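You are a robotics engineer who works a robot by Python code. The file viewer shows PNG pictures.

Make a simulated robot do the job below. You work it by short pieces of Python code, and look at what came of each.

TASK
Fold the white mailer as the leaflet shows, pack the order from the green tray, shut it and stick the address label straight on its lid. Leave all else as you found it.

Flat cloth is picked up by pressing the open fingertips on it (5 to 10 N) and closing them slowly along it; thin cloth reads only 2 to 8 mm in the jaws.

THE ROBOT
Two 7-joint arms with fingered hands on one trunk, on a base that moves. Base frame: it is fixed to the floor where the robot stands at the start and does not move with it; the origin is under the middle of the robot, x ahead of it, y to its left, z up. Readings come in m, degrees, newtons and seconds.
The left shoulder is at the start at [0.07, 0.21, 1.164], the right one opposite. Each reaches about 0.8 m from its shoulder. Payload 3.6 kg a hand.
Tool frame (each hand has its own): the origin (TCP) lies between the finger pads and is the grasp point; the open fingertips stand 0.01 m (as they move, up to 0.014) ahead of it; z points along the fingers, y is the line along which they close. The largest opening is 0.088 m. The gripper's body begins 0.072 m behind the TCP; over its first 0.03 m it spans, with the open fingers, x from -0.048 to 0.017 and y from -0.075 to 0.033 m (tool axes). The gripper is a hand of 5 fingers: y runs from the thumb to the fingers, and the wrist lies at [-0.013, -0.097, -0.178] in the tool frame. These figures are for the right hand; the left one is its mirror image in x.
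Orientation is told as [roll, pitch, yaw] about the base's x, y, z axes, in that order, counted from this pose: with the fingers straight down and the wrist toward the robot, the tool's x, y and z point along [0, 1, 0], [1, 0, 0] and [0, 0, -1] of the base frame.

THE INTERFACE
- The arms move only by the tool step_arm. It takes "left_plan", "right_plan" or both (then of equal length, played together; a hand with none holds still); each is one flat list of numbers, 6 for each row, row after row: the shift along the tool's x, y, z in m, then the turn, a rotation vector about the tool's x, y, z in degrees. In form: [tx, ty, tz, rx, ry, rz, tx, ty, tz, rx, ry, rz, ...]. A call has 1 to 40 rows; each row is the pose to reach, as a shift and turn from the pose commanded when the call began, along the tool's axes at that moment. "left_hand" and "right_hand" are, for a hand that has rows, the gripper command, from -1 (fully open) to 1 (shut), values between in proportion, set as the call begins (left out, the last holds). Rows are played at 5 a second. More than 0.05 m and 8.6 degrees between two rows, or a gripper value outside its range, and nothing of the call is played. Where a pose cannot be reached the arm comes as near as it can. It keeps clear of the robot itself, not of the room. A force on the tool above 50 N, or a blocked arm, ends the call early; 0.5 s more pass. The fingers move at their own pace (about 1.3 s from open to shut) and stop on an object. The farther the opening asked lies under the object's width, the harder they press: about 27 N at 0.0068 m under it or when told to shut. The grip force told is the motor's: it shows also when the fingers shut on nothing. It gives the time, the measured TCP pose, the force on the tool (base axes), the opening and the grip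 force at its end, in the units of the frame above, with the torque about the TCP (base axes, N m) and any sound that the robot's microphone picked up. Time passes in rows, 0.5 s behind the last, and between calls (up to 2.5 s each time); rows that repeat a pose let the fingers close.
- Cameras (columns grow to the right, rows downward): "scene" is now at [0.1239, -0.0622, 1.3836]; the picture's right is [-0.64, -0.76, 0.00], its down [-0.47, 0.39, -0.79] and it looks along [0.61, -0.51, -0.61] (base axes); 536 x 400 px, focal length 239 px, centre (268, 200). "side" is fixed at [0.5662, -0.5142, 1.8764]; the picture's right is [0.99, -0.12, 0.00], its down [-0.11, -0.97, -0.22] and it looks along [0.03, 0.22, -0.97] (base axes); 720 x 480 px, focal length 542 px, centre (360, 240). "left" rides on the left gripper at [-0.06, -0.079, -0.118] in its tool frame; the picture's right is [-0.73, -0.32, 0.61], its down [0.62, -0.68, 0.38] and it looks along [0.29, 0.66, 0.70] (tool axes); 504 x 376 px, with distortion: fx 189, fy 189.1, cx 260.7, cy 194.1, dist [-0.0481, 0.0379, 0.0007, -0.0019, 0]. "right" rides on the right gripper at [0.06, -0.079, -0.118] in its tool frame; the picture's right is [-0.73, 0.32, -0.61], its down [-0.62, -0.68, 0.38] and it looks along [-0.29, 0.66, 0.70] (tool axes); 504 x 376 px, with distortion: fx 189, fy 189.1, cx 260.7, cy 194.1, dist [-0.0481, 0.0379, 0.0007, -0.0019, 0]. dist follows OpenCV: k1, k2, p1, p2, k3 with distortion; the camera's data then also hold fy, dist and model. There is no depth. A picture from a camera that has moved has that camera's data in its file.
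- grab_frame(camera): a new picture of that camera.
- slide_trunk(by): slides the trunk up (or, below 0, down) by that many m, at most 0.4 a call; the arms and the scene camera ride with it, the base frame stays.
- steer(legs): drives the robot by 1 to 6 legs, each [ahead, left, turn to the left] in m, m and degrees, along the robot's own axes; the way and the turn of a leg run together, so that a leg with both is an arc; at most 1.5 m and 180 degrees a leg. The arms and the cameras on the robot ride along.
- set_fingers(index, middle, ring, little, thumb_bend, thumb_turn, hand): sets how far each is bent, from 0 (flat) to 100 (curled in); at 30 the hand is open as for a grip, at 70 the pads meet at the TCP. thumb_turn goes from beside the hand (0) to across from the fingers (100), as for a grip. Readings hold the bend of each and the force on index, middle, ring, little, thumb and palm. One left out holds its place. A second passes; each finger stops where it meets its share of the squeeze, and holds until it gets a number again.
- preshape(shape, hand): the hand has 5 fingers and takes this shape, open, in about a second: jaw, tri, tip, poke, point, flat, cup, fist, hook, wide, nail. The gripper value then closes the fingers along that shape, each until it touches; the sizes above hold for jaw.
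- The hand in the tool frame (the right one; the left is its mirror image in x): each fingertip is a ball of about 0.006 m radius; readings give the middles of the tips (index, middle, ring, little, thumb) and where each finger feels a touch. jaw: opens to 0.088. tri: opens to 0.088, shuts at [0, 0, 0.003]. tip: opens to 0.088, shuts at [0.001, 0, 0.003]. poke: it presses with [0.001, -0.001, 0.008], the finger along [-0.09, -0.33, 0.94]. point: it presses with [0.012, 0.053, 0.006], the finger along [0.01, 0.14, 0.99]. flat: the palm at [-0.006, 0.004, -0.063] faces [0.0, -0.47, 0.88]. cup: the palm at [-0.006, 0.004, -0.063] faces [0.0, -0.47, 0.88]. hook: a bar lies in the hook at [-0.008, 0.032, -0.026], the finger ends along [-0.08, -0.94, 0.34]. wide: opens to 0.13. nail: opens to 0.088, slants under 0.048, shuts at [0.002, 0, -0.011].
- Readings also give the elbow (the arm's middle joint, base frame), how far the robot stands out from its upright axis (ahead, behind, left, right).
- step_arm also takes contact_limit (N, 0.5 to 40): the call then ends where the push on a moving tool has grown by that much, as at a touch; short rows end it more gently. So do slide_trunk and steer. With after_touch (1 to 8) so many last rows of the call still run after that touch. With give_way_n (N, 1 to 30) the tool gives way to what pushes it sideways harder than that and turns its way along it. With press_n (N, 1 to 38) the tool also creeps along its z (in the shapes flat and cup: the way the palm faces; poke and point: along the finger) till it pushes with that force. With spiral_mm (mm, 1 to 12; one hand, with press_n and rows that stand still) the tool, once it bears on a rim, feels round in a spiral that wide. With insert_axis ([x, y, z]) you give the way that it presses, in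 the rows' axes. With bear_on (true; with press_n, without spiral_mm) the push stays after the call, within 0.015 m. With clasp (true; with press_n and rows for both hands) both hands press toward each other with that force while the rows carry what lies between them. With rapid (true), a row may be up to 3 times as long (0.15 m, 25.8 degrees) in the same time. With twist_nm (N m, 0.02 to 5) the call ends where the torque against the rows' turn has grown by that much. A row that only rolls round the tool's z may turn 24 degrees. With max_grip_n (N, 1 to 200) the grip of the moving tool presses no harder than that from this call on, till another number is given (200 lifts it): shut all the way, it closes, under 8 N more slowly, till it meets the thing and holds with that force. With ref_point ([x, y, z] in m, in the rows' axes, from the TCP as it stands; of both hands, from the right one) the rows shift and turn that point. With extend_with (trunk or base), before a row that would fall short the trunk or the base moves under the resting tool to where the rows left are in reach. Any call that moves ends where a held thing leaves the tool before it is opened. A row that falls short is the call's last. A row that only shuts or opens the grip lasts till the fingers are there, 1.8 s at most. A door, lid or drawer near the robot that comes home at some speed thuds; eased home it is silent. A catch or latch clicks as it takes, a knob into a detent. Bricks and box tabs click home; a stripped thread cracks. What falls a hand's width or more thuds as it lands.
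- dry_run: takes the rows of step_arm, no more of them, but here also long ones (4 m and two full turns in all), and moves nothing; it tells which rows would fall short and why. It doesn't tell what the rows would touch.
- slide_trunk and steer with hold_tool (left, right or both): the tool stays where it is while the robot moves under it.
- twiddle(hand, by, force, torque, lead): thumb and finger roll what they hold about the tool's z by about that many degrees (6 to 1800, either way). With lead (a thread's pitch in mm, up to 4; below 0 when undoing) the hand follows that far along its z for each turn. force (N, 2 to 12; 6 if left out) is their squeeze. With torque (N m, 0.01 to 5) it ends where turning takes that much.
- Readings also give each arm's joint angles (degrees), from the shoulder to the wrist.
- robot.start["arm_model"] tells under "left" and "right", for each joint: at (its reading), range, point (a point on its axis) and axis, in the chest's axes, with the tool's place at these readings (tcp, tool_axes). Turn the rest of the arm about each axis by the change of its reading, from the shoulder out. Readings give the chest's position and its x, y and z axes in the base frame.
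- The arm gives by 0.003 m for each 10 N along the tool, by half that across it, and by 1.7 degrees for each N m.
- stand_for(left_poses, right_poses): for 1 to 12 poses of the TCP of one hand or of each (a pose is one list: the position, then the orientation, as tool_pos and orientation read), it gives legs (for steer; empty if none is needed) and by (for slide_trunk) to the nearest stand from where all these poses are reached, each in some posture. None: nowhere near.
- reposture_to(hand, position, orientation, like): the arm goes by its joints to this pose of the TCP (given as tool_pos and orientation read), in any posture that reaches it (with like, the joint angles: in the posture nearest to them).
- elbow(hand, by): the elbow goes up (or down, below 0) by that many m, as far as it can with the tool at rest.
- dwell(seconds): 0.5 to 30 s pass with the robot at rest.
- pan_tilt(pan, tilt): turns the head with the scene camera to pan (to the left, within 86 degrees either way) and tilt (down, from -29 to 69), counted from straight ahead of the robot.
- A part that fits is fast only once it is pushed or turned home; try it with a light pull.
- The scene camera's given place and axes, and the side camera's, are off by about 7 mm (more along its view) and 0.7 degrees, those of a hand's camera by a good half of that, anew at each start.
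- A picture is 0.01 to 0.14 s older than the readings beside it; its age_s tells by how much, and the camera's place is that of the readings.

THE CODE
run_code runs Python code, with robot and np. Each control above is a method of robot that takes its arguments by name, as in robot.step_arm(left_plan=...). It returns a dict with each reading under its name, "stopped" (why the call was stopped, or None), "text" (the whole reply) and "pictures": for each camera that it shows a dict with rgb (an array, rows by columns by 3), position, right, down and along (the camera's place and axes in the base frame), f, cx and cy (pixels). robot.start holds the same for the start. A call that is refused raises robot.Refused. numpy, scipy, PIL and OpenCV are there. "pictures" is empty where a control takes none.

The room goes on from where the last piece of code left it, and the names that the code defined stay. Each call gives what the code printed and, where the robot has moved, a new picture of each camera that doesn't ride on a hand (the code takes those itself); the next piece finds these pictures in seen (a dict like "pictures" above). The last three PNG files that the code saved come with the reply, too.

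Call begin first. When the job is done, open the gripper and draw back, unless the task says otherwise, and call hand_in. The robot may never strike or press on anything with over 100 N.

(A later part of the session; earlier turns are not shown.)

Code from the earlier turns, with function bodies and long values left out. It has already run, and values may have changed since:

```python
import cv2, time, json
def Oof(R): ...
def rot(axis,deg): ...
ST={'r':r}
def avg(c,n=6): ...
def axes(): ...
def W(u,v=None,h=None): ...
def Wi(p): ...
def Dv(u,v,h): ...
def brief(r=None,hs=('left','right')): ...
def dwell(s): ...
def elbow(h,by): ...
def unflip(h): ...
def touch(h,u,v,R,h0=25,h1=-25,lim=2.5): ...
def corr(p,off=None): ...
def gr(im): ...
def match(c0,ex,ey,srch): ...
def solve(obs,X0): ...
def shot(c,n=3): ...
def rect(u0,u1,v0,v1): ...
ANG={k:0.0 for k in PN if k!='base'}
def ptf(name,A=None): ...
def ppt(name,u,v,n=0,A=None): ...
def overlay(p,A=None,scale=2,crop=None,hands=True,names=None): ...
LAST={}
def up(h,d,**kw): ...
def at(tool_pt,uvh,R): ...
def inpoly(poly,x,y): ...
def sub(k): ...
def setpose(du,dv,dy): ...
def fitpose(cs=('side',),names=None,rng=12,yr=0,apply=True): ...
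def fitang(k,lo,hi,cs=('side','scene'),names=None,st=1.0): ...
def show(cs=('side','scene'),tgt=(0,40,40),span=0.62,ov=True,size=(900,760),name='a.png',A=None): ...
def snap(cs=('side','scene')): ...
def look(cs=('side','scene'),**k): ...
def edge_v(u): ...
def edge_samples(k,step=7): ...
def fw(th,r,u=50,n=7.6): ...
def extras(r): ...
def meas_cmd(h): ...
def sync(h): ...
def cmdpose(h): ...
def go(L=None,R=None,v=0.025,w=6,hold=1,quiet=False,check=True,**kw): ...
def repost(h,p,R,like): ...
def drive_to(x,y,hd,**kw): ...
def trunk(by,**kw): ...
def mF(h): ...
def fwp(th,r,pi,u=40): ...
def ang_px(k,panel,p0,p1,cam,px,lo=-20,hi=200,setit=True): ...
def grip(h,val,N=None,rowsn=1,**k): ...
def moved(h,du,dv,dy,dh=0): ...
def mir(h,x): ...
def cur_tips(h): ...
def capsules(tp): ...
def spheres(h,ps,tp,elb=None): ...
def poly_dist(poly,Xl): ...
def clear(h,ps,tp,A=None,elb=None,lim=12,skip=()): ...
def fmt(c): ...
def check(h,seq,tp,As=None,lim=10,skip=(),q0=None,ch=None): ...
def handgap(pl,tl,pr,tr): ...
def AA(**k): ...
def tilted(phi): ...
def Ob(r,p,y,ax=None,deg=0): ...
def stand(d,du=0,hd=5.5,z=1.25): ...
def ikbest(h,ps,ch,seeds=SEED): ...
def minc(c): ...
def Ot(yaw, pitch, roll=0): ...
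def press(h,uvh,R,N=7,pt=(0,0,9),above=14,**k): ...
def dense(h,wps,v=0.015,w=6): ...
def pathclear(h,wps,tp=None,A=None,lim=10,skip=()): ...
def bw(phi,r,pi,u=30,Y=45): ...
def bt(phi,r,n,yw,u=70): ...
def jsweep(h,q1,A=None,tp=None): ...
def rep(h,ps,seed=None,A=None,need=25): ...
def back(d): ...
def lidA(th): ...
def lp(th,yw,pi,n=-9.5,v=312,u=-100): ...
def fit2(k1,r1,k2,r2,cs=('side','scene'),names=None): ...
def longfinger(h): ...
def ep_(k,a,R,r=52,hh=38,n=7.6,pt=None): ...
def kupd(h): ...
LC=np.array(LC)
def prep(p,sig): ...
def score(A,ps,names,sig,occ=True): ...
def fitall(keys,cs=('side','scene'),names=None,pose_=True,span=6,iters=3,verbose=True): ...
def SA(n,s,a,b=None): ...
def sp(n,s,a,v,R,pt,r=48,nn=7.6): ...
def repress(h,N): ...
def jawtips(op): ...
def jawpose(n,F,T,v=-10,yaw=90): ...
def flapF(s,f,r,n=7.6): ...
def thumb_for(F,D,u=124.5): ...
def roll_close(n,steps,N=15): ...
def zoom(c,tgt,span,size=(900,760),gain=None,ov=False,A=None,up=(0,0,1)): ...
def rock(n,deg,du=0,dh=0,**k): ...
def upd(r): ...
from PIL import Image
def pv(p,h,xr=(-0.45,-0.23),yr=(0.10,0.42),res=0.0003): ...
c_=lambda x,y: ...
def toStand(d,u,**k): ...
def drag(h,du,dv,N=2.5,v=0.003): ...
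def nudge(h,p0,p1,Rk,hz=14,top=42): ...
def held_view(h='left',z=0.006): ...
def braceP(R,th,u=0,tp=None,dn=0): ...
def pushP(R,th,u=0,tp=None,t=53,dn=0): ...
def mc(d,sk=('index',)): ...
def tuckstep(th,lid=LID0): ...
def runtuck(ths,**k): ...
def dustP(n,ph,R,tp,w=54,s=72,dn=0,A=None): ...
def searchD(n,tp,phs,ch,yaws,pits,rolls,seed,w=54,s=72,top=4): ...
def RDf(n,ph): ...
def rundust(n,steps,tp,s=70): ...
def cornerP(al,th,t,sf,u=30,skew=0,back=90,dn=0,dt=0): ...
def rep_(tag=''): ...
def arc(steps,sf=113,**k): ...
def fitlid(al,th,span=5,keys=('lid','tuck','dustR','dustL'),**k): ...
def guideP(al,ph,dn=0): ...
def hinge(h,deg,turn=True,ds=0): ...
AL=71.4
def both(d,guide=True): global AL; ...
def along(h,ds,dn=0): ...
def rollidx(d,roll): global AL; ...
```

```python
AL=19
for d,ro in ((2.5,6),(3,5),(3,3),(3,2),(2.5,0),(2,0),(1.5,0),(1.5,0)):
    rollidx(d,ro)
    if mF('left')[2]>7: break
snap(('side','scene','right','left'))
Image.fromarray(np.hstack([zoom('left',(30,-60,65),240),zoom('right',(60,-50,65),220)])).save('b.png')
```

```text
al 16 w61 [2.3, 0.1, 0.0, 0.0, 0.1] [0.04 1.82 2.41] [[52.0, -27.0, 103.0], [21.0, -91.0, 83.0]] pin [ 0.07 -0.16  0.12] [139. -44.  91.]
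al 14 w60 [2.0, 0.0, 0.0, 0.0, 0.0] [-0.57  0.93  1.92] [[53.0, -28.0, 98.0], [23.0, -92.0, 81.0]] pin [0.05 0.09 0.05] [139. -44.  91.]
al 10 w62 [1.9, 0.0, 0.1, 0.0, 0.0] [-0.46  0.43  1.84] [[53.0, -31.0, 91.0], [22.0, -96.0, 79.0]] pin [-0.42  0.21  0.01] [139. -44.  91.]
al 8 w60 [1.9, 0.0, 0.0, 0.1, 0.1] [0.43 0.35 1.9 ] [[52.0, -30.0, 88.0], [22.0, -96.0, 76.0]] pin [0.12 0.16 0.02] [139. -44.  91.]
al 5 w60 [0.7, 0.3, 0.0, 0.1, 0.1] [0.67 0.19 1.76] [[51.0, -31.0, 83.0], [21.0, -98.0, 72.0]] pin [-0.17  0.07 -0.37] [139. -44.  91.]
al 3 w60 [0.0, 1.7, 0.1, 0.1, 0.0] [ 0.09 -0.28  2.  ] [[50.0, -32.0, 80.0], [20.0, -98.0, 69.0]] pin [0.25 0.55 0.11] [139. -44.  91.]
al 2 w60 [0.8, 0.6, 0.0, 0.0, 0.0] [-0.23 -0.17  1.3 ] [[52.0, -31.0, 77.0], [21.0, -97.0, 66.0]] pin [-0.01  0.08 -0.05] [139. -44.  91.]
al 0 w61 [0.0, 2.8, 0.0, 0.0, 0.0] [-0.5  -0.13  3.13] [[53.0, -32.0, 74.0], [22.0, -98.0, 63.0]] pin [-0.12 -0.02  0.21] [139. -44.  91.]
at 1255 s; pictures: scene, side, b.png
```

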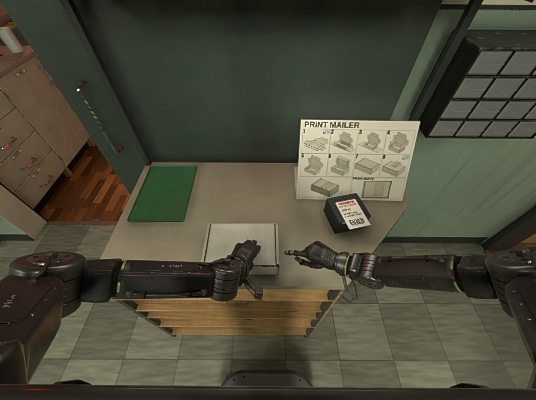

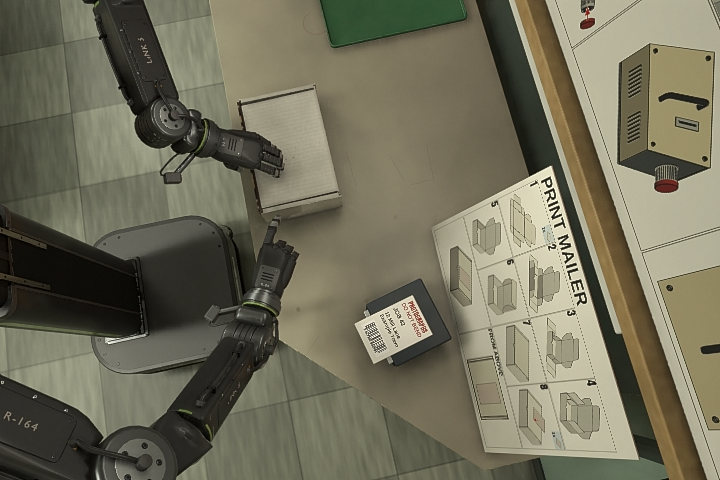

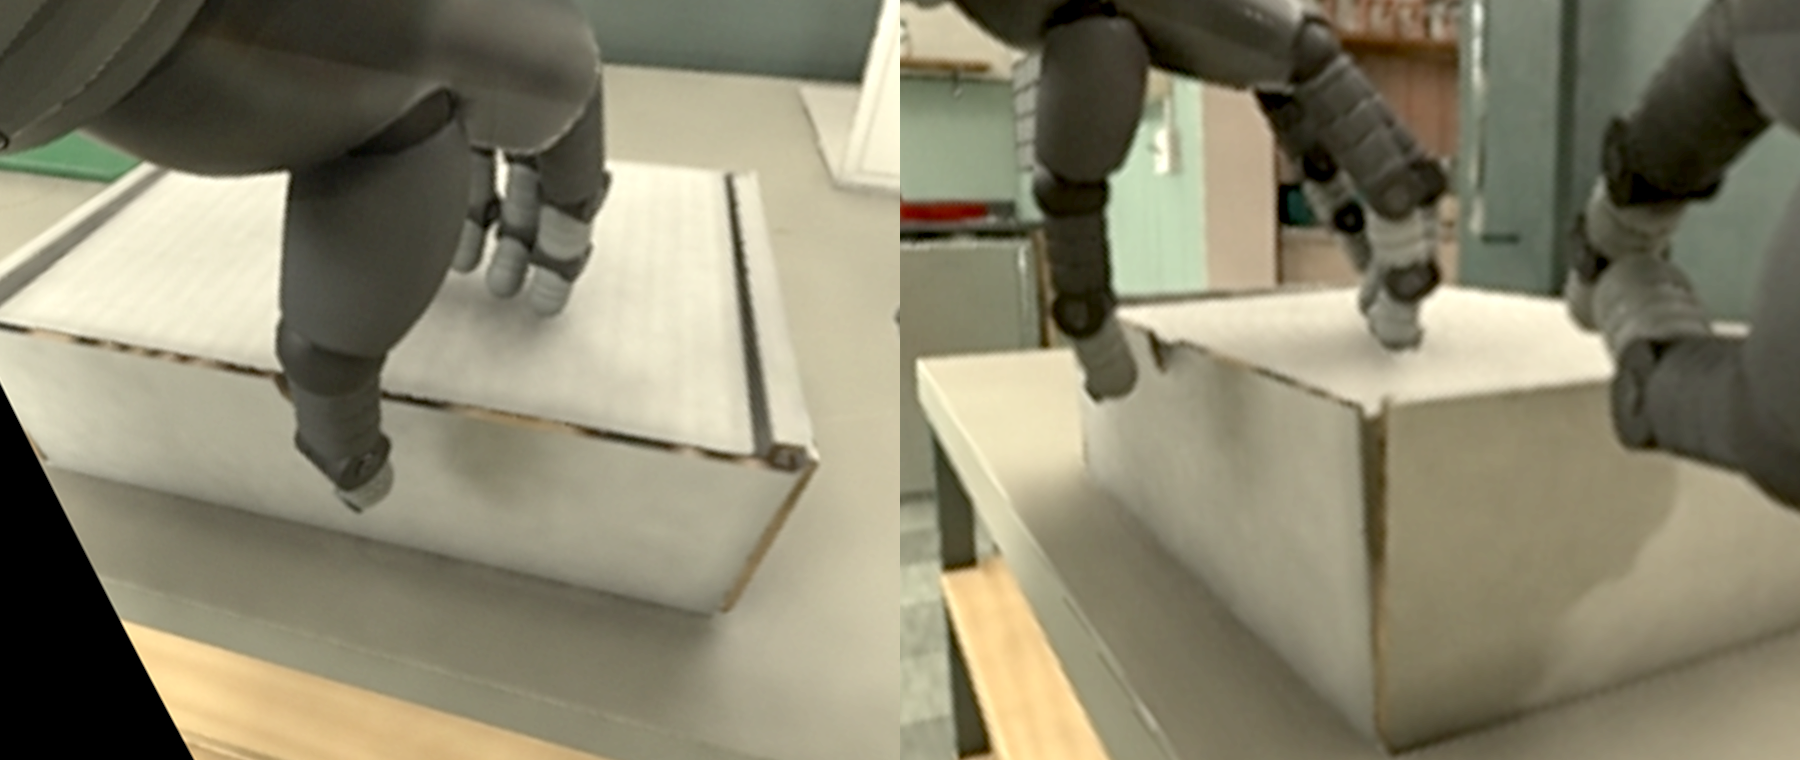

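```python
for i in range(3):
    up('left',-1,v=0.002,hold=3,quiet=True,check=False); rep_('down')
    if mF('left')[2]>5.5: break
dwell(3)
for i in range(5):
    up('left',2,v=0.002,hold=3,quiet=True,check=False); rep_('up')
up('left',30,v=0.008,hold=3,quiet=True); dwell(2)
snap(('side','scene','right','left'))
Image.fromarray(np.hstack([zoom('left',(30,-60,65),280),zoom('right',(60,-50,65),220)])).save('b.png')
ANG.update(lid=89,tuck=88,dustR=88,dustL=88); fitall(['lid','front','back'],span=3,cs=('side','scene','right','left'),names=['base','front','back','lid','sideL','sideR','rimL','rimR'])
show(('side','scene','left','right'),tgt=(0,0,60),span=0.36,size=(800,600))
```

```text
down w60 [0.0, 6.6, 0.0, 0.0, 0.0] [-0.6   0.07  6.35] [[53.0, -32.0, 74.0], [22.0, -98.0, 63.0]] pin [-0.22  0.08  0.07] [139. -44.  91.]
up w60 [0.0, 1.8, 0.0, 0.0, 0.0] [-0.59  0.47  2.39] [[50.0, -31.0, 75.0], [20.0, -97.0, 64.0]] pin [ 0.17  0.18 -0.09] [139. -44.  91.]
up w60 [0.0, 0.0, 0.0, 0.0, 0.0] [ 0.08 -0.39  0.07] [[51.0, -34.0, 78.0], [20.0, -100.0, 67.0]] pin [-0.    0.07 -0.05] [139. -44.  91.]
up w60 [0.0, 0.0, 0.1, 0.0, 0.0] [0.08 0.11 0.19] [[52.0, -32.0, 78.0], [21.0, -99.0, 67.0]] pin [-0.17  0.12  0.04] [139. -44.  91.]
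up w60 [0.0, 0.1, 0.0, 0.1, 0.0] [0.14 0.39 0.31] [[53.0, -31.0, 81.0], [22.0, -97.0, 70.0]] pin [0.03 0.33 0.07] [139. -44.  91.]
up w60 [0.0, 0.1, 0.0, 0.0, 0.1] [0.1  0.09 0.09] [[52.0, -33.0, 83.0], [21.0, -99.0, 72.0]] pin [0.09 0.06 0.01] [139. -44.  91.]
fit {'lid': 88.8, 'front': 88.4, 'back': 91.5, '_u': 0.8, '_v': 1.9, '_y': 0.1} 177
at 1268 s; pictures: scene, side, b.png, a.png
```

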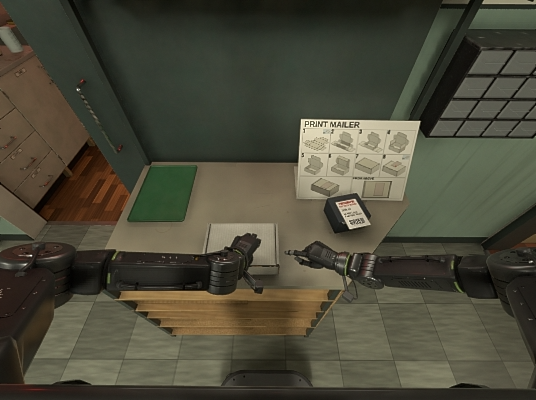

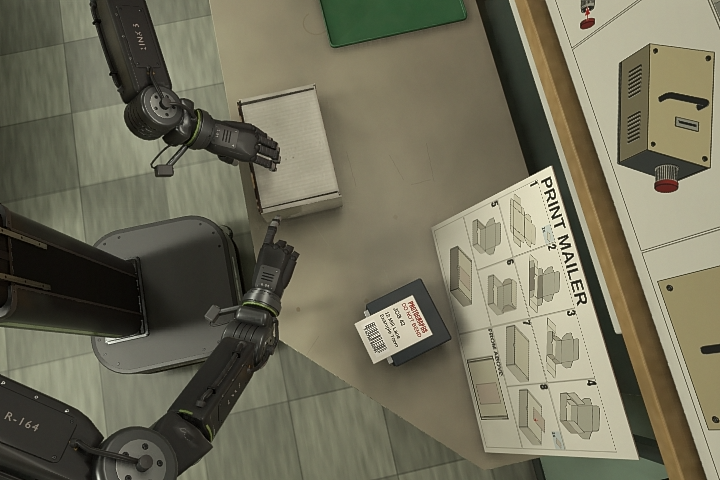

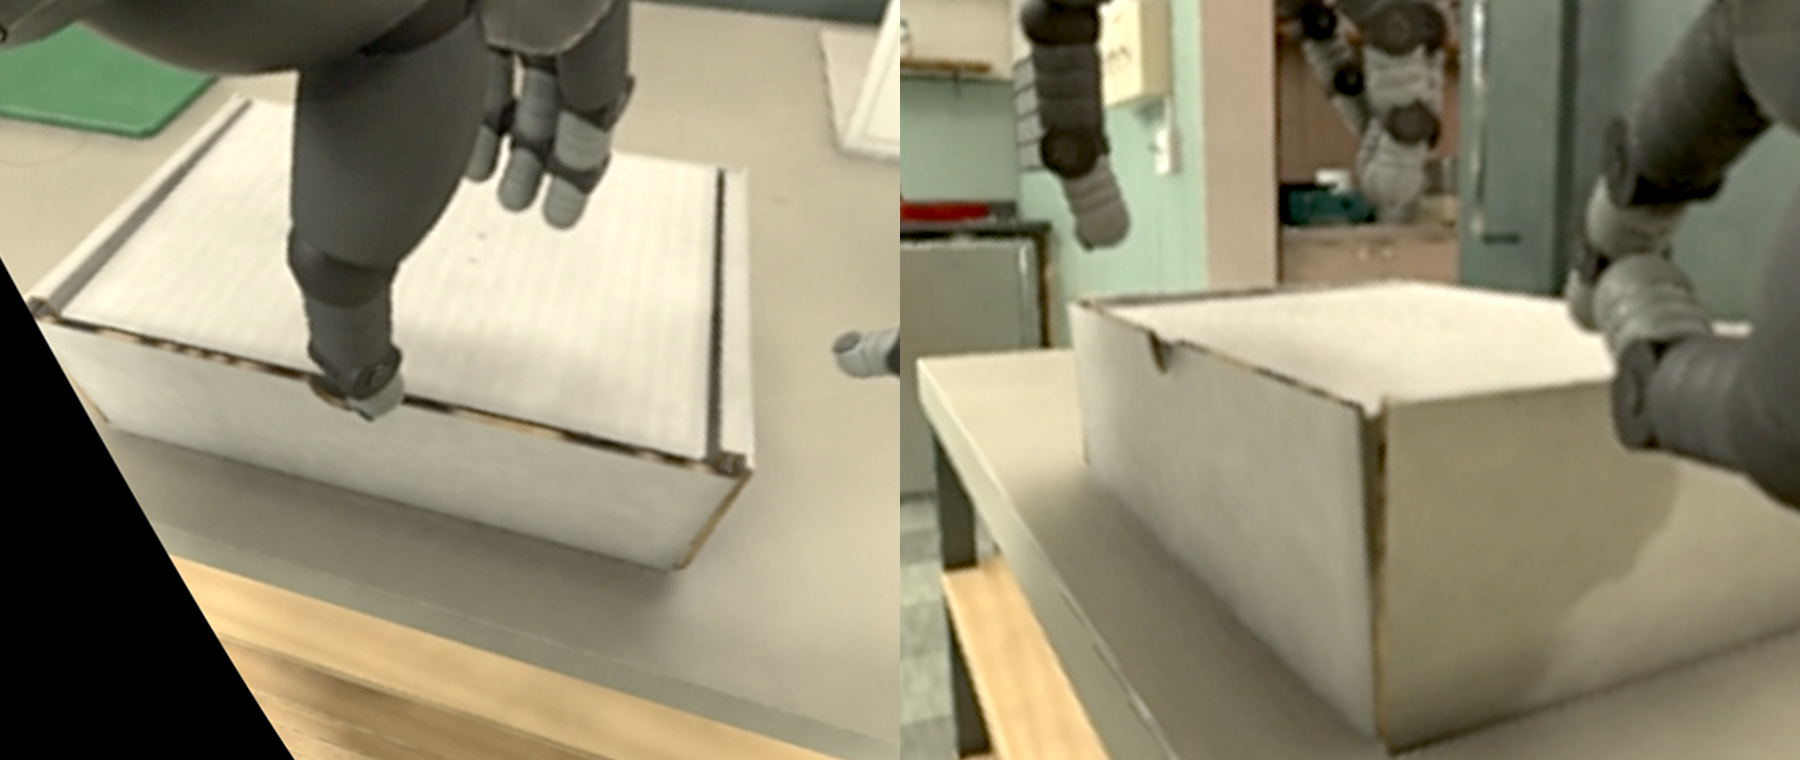

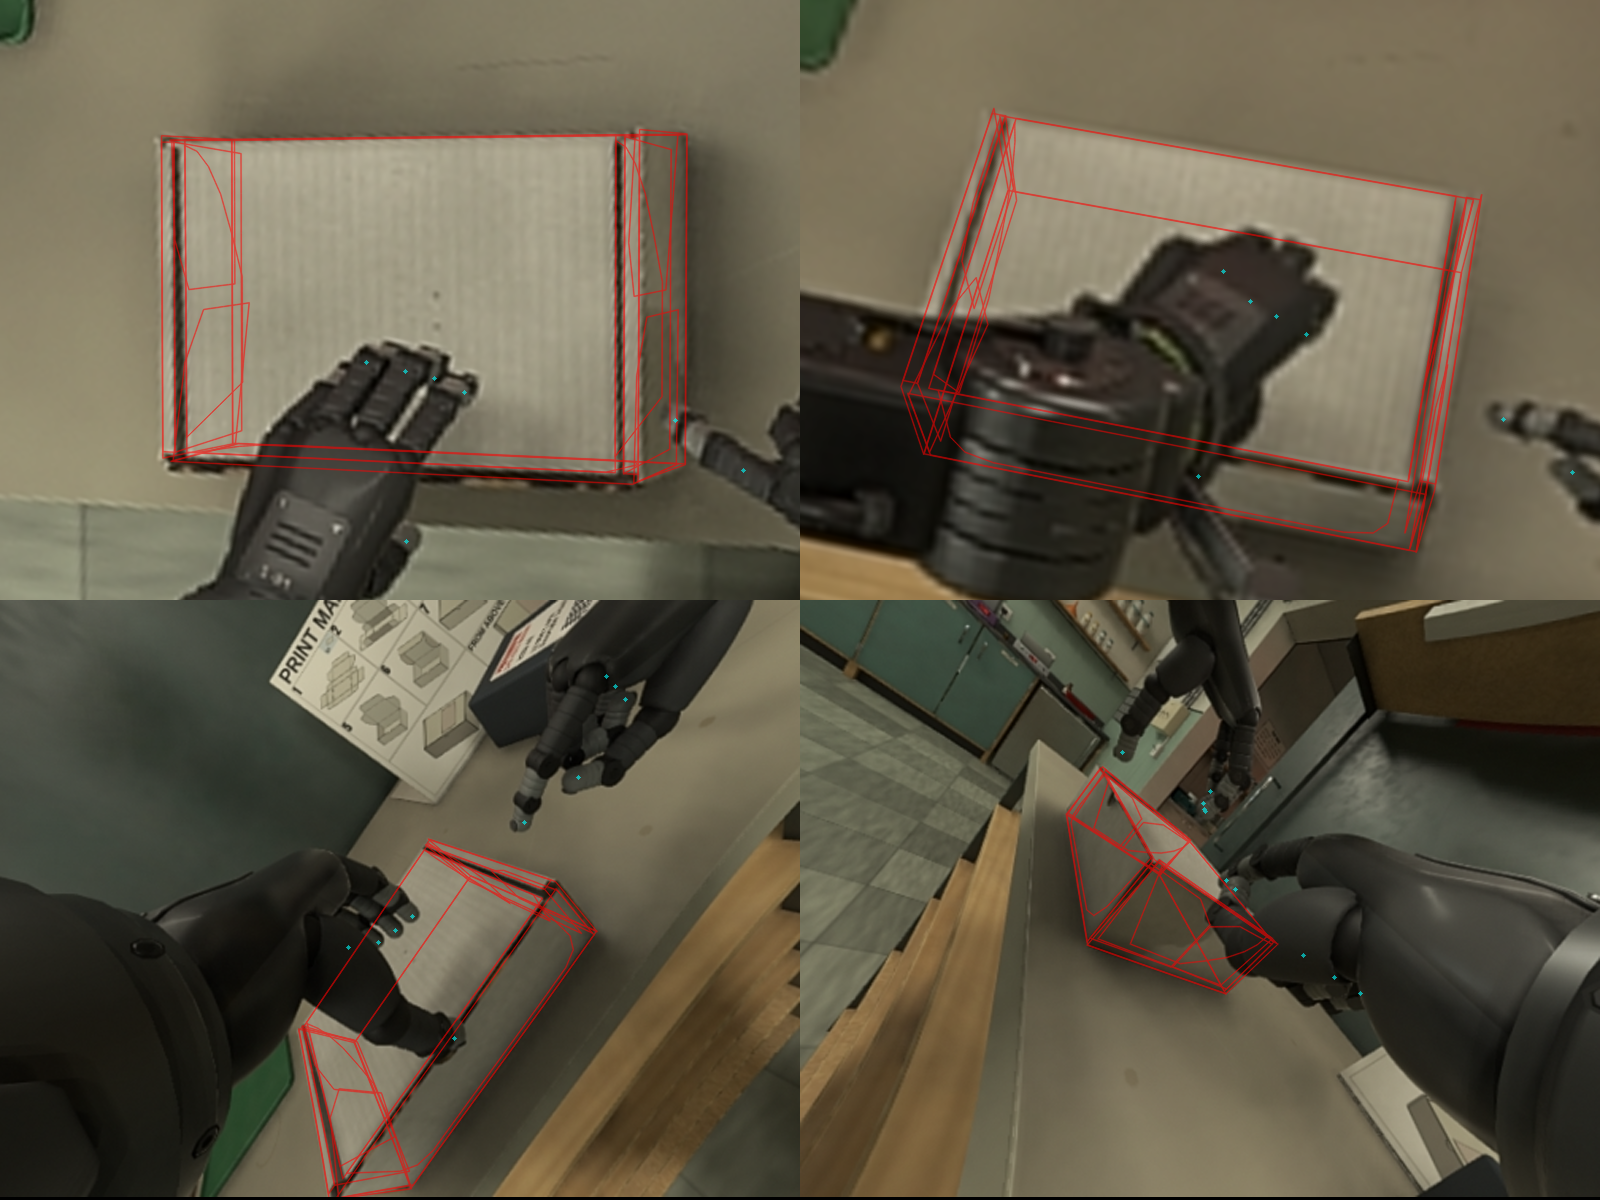

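```python
brief()
wL=[(W(-100,-40,140),Ot(-40,-20,0))]
wR=[(W(230,-40,150),Ot(35,-35,0))]
check('left',wL,cur_tips('left')); check('right',wR,cur_tips('right'))
go(L=wL,R=wR,v=0.02,hold=3)
snap(('side','scene','right','left'))
lc=np.array([list(c)+[0.925] if len(c)==2 else list(c) for c in LC]); print([Wi(c).round(1).tolist() for c in lc])
cL=Wi(lc.mean(0))
a=zoom('right',cL,220); b=zoom('side',cL,220,up=axes()[:,1])
Image.fromarray(np.hstack([a,b])).save('a.png')
Image.fromarray(cv2.resize(LAST['side']['rgb'][290:470,430:640][::-1].transpose(1,0,2)[::-1,::-1],None,fx=5,fy=5,interpolation=cv2.INTER_CUBIC)).save('b.png')
```

```text
L uvh[ 34.4 -68.4 110.6] o[  3.4  -8.7 -21.5] F[-0.  -0.1 -0.5] w60.2 g0.1 ff[0.1, 0.0, 0.0, 0.1, 0.0, 0.0] q[50, 36, -98, 113, -1, -64, 80]
 R uvh[181.9 -55.6  60.4] o[  0.1 -35.1  62.4] F[0.2 0.2 0.8] w0.1 g0.0 ff[0.1, 0.0, 0.0, 0.0, 0.1, 0.0] q[54, 43, -115, 80, 51, 32, 7]
  0 l ik 0mm m34 q[48, 65, -91, 110, -12, -13, 76] | 
  0 r ik 0mm m34 q[33, 60, -81, 110, 118, 22, -62] | 
 L uvh[-99.2 -39.7 139.1] o[  0.2 -19.8 -39.8] F[-0.5  0.2 -0.2] w60.2 g0.0 ff[0.0, 0.0, 0.1, 0.1, 0.1, 0.1] q[50, 65, -93, 110, -15, -14, 80]
 R uvh[228.4 -39.3 149.4] o[ -0.1 -34.9  34.9] F[-0.4 -0.5  0.4] w0.1 g0.1 ff[0.0, 0.0, 0.0, 0.0, 0.1, 0.0] q[36, 60, -85, 110, 117, 24, -60]
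[[322.8, 159.9, 74.4], [398.1, 176.0, 77.6], [424.3, 64.4, 78.6], [350.3, 47.2, 72.7]]
at 1270 s; pictures: scene, side, a.png, b.png
```

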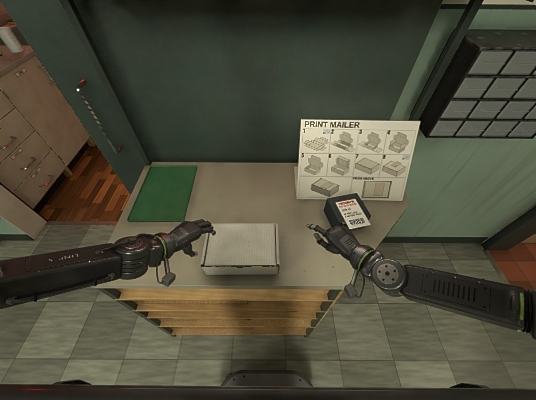

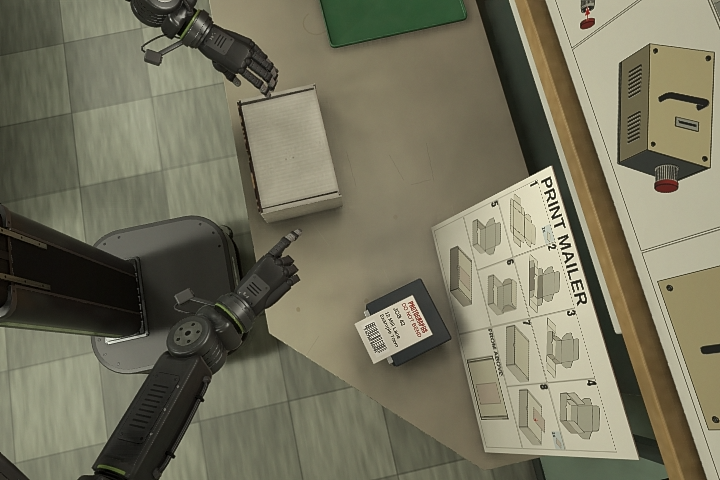

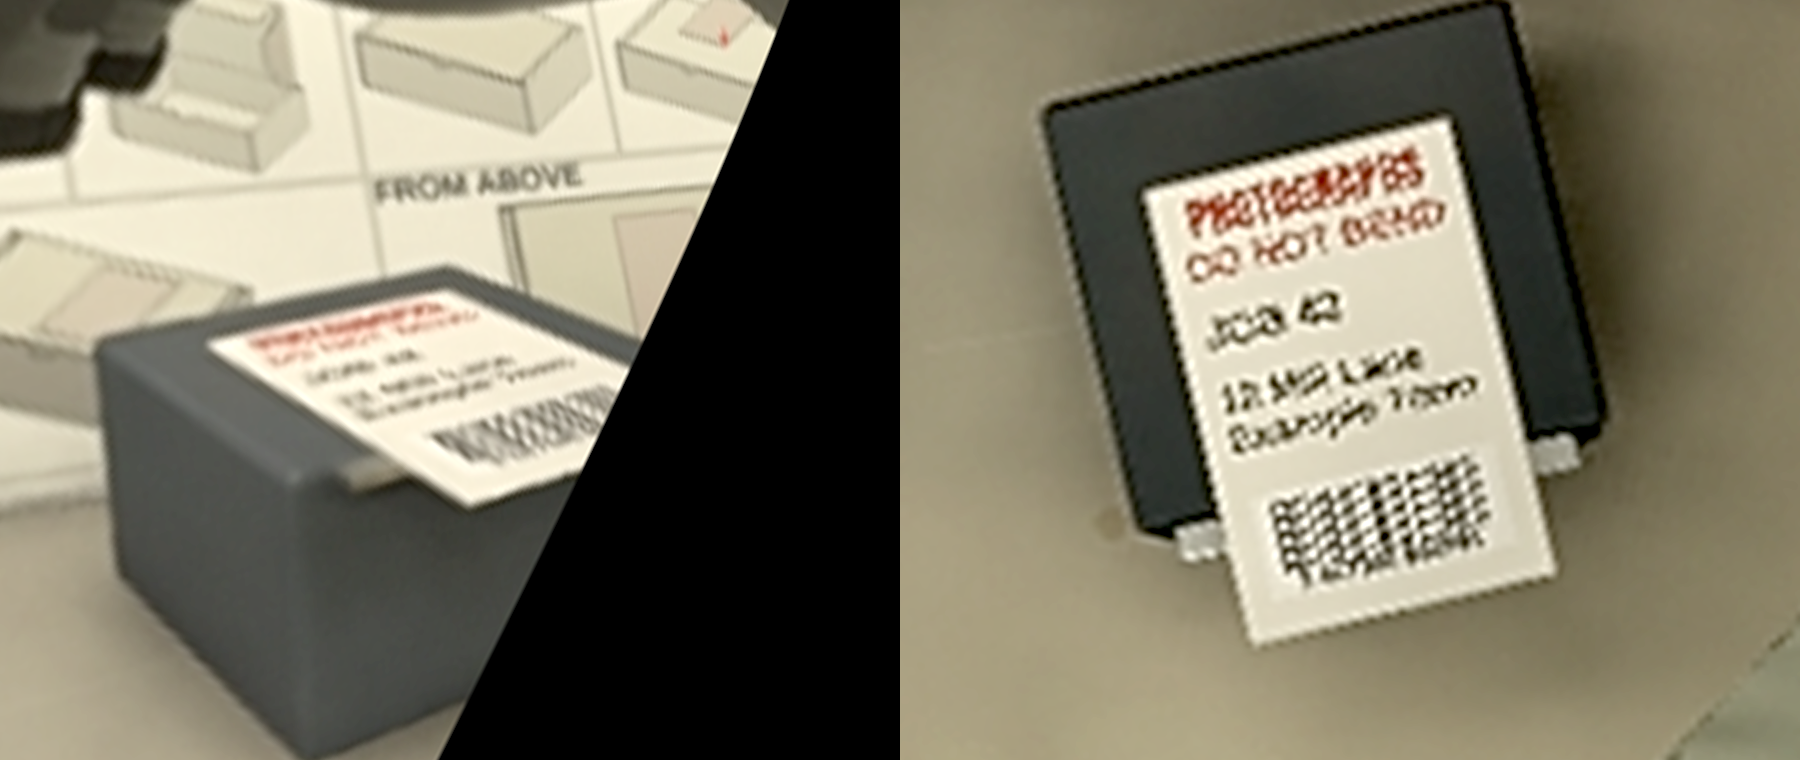

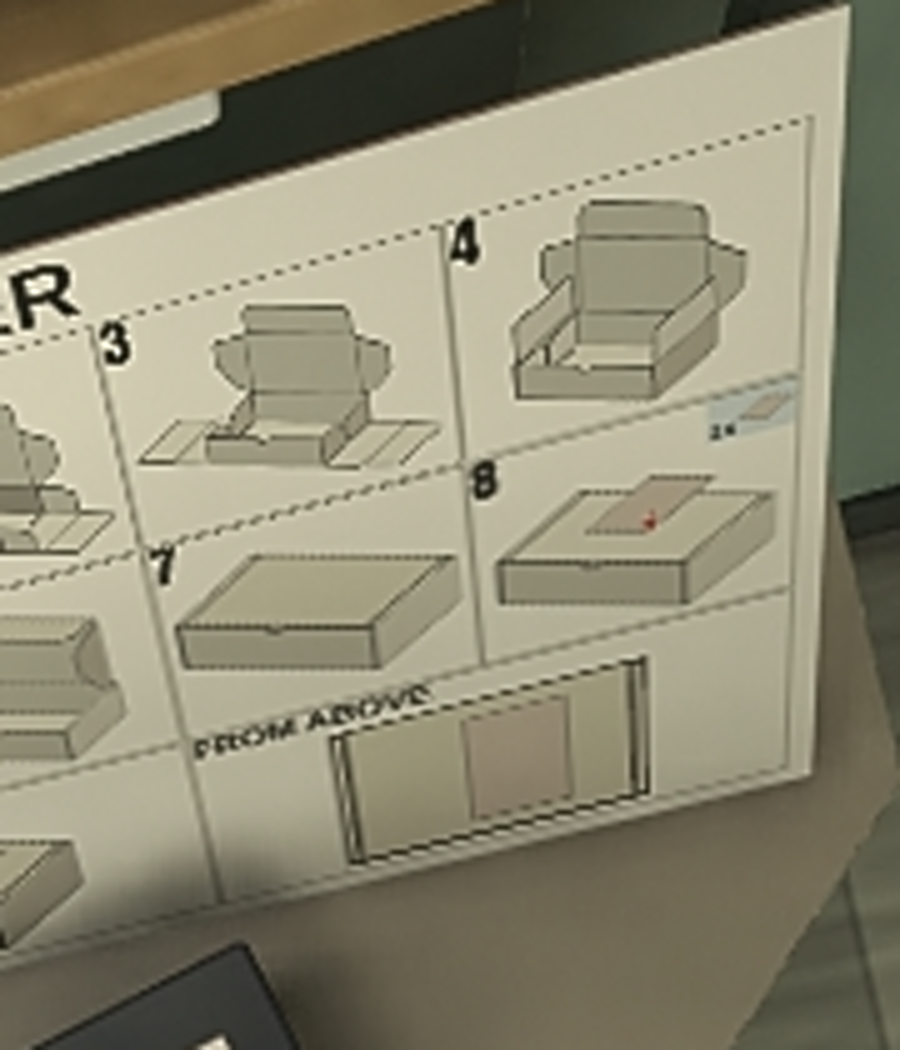

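```python
toStand(0.50,0.24)
brief()
wR=[(W(400,20,170),Ot(15,-40,0)),(W(430,110,175),Ot(10,-45,0))]
check('right',wR,cur_tips('right'),lim=60)
pathclear('right',wR,lim=60)
```

```text
None [0.0047, -0.3979, 6.0] [ 237. -500.    0.]
 L uvh[ 59.9 -36.6 139.4] o[  0.3 -19.7 -39.6] F[-0.7  0.2  0.5] w60.2 g0.1 ff[0.0, 0.1, 0.0, 0.0, 0.1, 0.0] q[50, 65, -93, 110, -15, -14, 80]
 R uvh[387.7 -33.3 147.5] o[  0.  -34.9  35.1] F[ 0.6 -0.7 -0.7] w0.1 g0.0 ff[0.0, 0.1, 0.1, 0.0, 0.1, 0.0] q[36, 60, -85, 109, 117, 24, -60]
  0 r ik 0mm m31 q[35, 53, -80, 108, 133, 44, -72] | 
  1 r ik 0mm m37 q[36, 45, -71, 90, 127, 36, -66] | 
 path right
at 1272 s; pictures: scene, side
```

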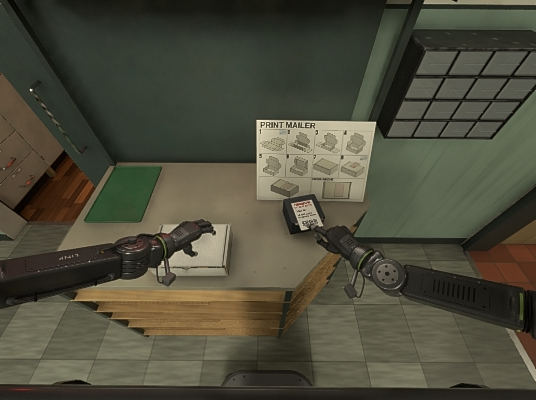

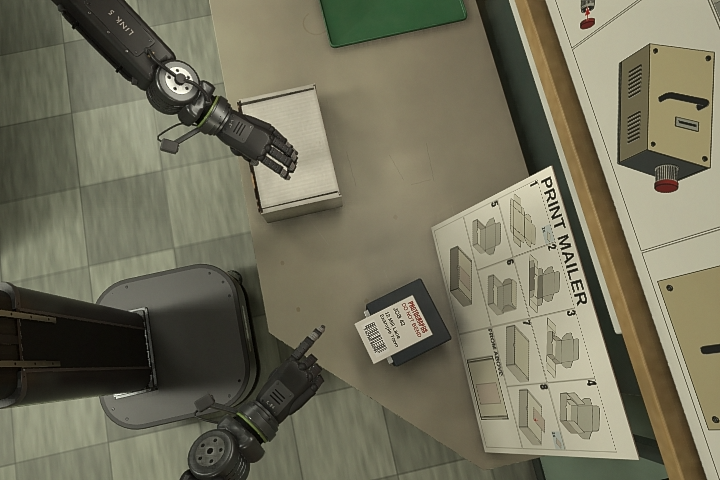

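```python
S=avg('side',8)['rgb']
crop=cv2.resize(S[345:430,460:520],None,fx=12,fy=12,interpolation=cv2.INTER_CUBIC)
Sc=avg('scene',8)['rgb']
crop2=cv2.resize(Sc[170:205,305:365],None,fx=14,fy=14,interpolation=cv2.INTER_CUBIC)
Image.fromarray(crop).save('a.png'); Image.fromarray(crop2).save('b.png')
```

```text
at 1272 s; pictures: a.png, b.png
```

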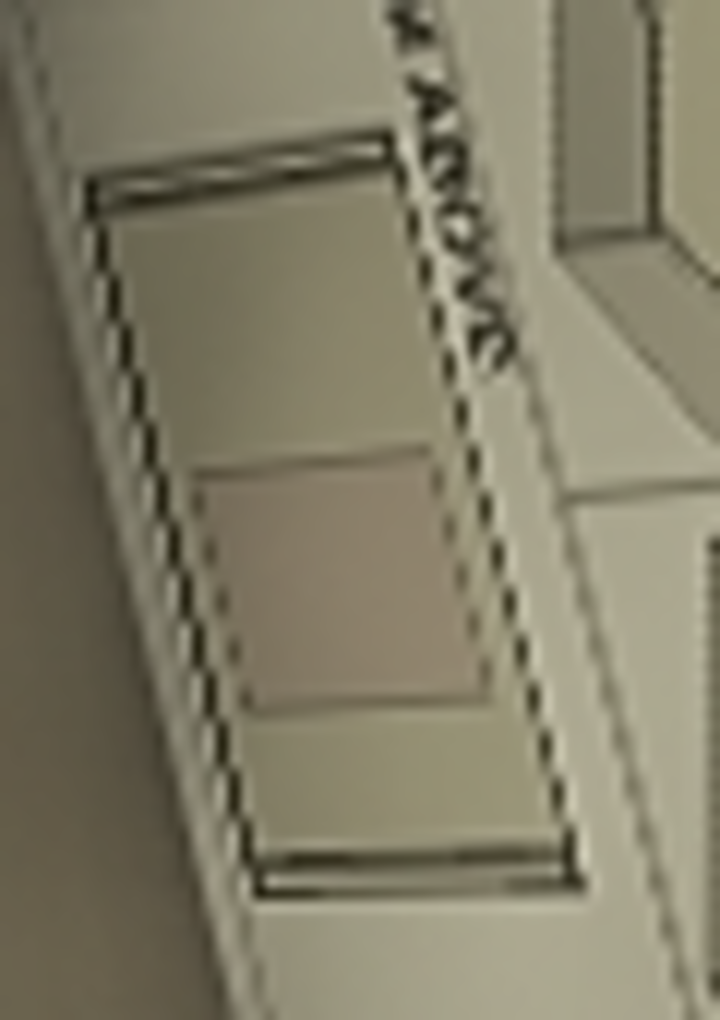

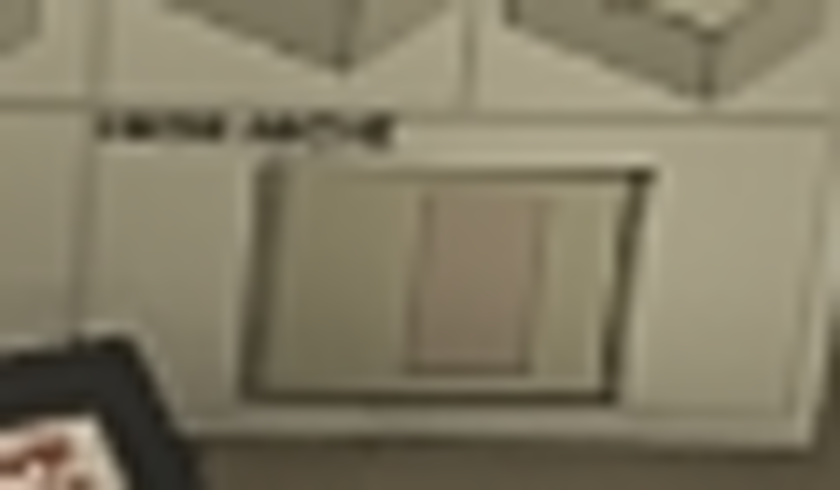

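```python
import inspect
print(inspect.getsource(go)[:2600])
snap()
side=avg('side',12); side['cam']='side'; side=corr(side); LAST['side']=side
Image.fromarray(cv2.resize(side['rgb'],None,fx=2,fy=2,interpolation=cv2.INTER_CUBIC)).save('a.png')
Image.fromarray(cv2.resize(LAST['scene']['rgb'],None,fx=2.5,fy=2.5,interpolation=cv2.INTER_CUBIC)).save('b.png')
```

```text
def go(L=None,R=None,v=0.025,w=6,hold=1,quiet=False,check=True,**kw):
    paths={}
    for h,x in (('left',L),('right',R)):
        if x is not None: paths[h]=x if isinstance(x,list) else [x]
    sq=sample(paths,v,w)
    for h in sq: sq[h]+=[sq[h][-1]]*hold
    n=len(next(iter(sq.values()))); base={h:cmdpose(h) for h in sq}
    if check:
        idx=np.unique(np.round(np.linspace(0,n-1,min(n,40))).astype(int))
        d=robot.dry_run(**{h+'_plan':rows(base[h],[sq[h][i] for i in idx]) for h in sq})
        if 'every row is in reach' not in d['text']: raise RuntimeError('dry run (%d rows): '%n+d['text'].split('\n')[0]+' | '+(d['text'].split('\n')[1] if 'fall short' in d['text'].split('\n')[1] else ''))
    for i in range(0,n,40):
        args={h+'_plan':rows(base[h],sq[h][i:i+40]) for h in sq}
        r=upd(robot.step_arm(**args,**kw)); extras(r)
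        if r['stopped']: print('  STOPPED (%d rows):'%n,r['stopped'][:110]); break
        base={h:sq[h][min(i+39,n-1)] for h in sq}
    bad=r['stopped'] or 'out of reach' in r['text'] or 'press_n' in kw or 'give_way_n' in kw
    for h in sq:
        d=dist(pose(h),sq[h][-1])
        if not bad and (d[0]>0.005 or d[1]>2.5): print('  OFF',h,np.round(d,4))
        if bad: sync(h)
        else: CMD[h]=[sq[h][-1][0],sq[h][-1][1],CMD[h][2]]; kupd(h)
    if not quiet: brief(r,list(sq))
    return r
at 1272 s; pictures: a.png, b.png
```

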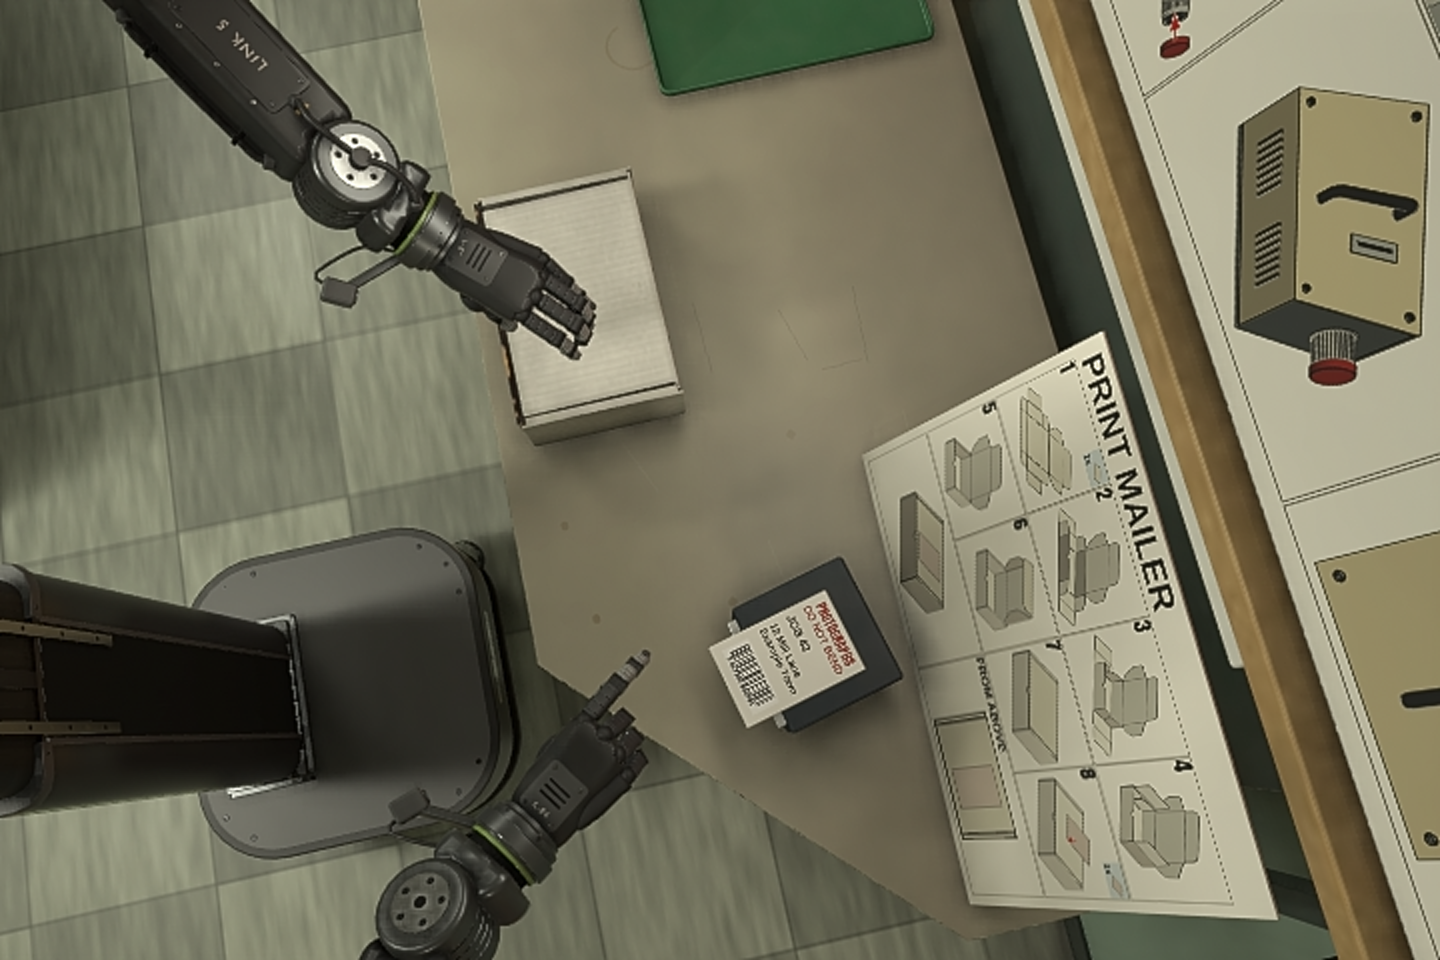

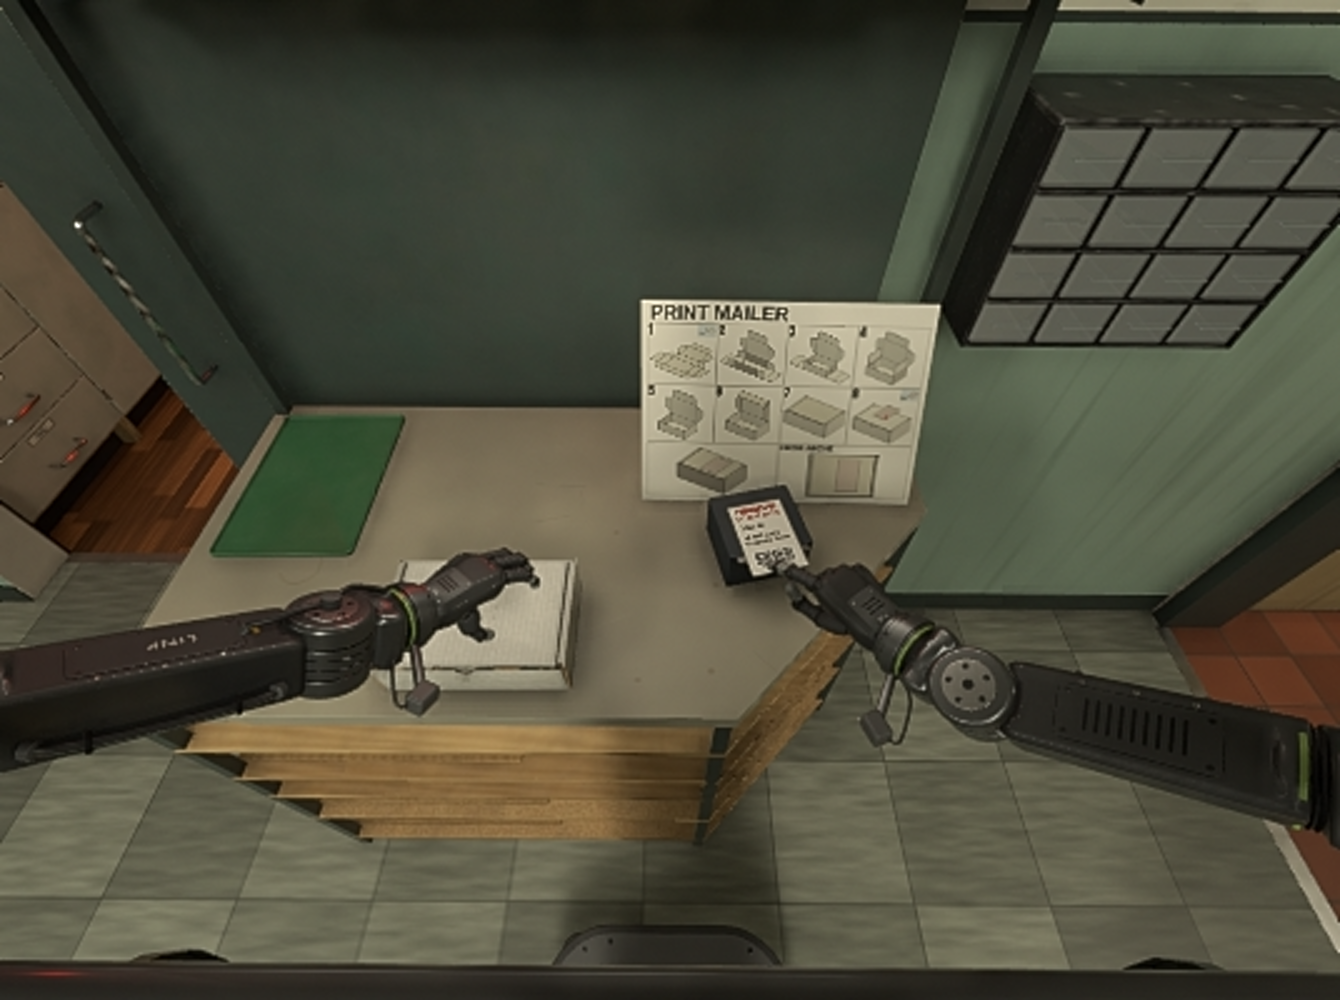

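```python
src=np.float32([(85,180),(390,130),(582,885),(260,897)]); dst=np.float32([(-117,-76),(-117,76),(117,76),(117,-76)])
H=cv2.getPerspectiveTransform(src,dst)
print(cv2.perspectiveTransform(np.float32([[(192,472),(432,450),(490,700),(250,714)]]),H).round(1))
# rectify the whole leaflet from side camera
c=np.float32([(1103,332),(1277,918),(970,903),(863,456)])/2
Hh=cv2.getPerspectiveTransform(c,np.float32([(0,0),(1680,0),(1680,1188),(0,1188)]))
im=cv2.warpPerspective(side['rgb'],Hh,(1680,1188),flags=cv2.INTER_LANCZOS4)
Image.fromarray(im).save('a.png')
```

```text
[[[-19.1 -58.2]
  [-17.8  58.2]
  [ 59.8  55.8]
  [ 59.  -58.9]]]
at 1272 s; pictures: a.png
```

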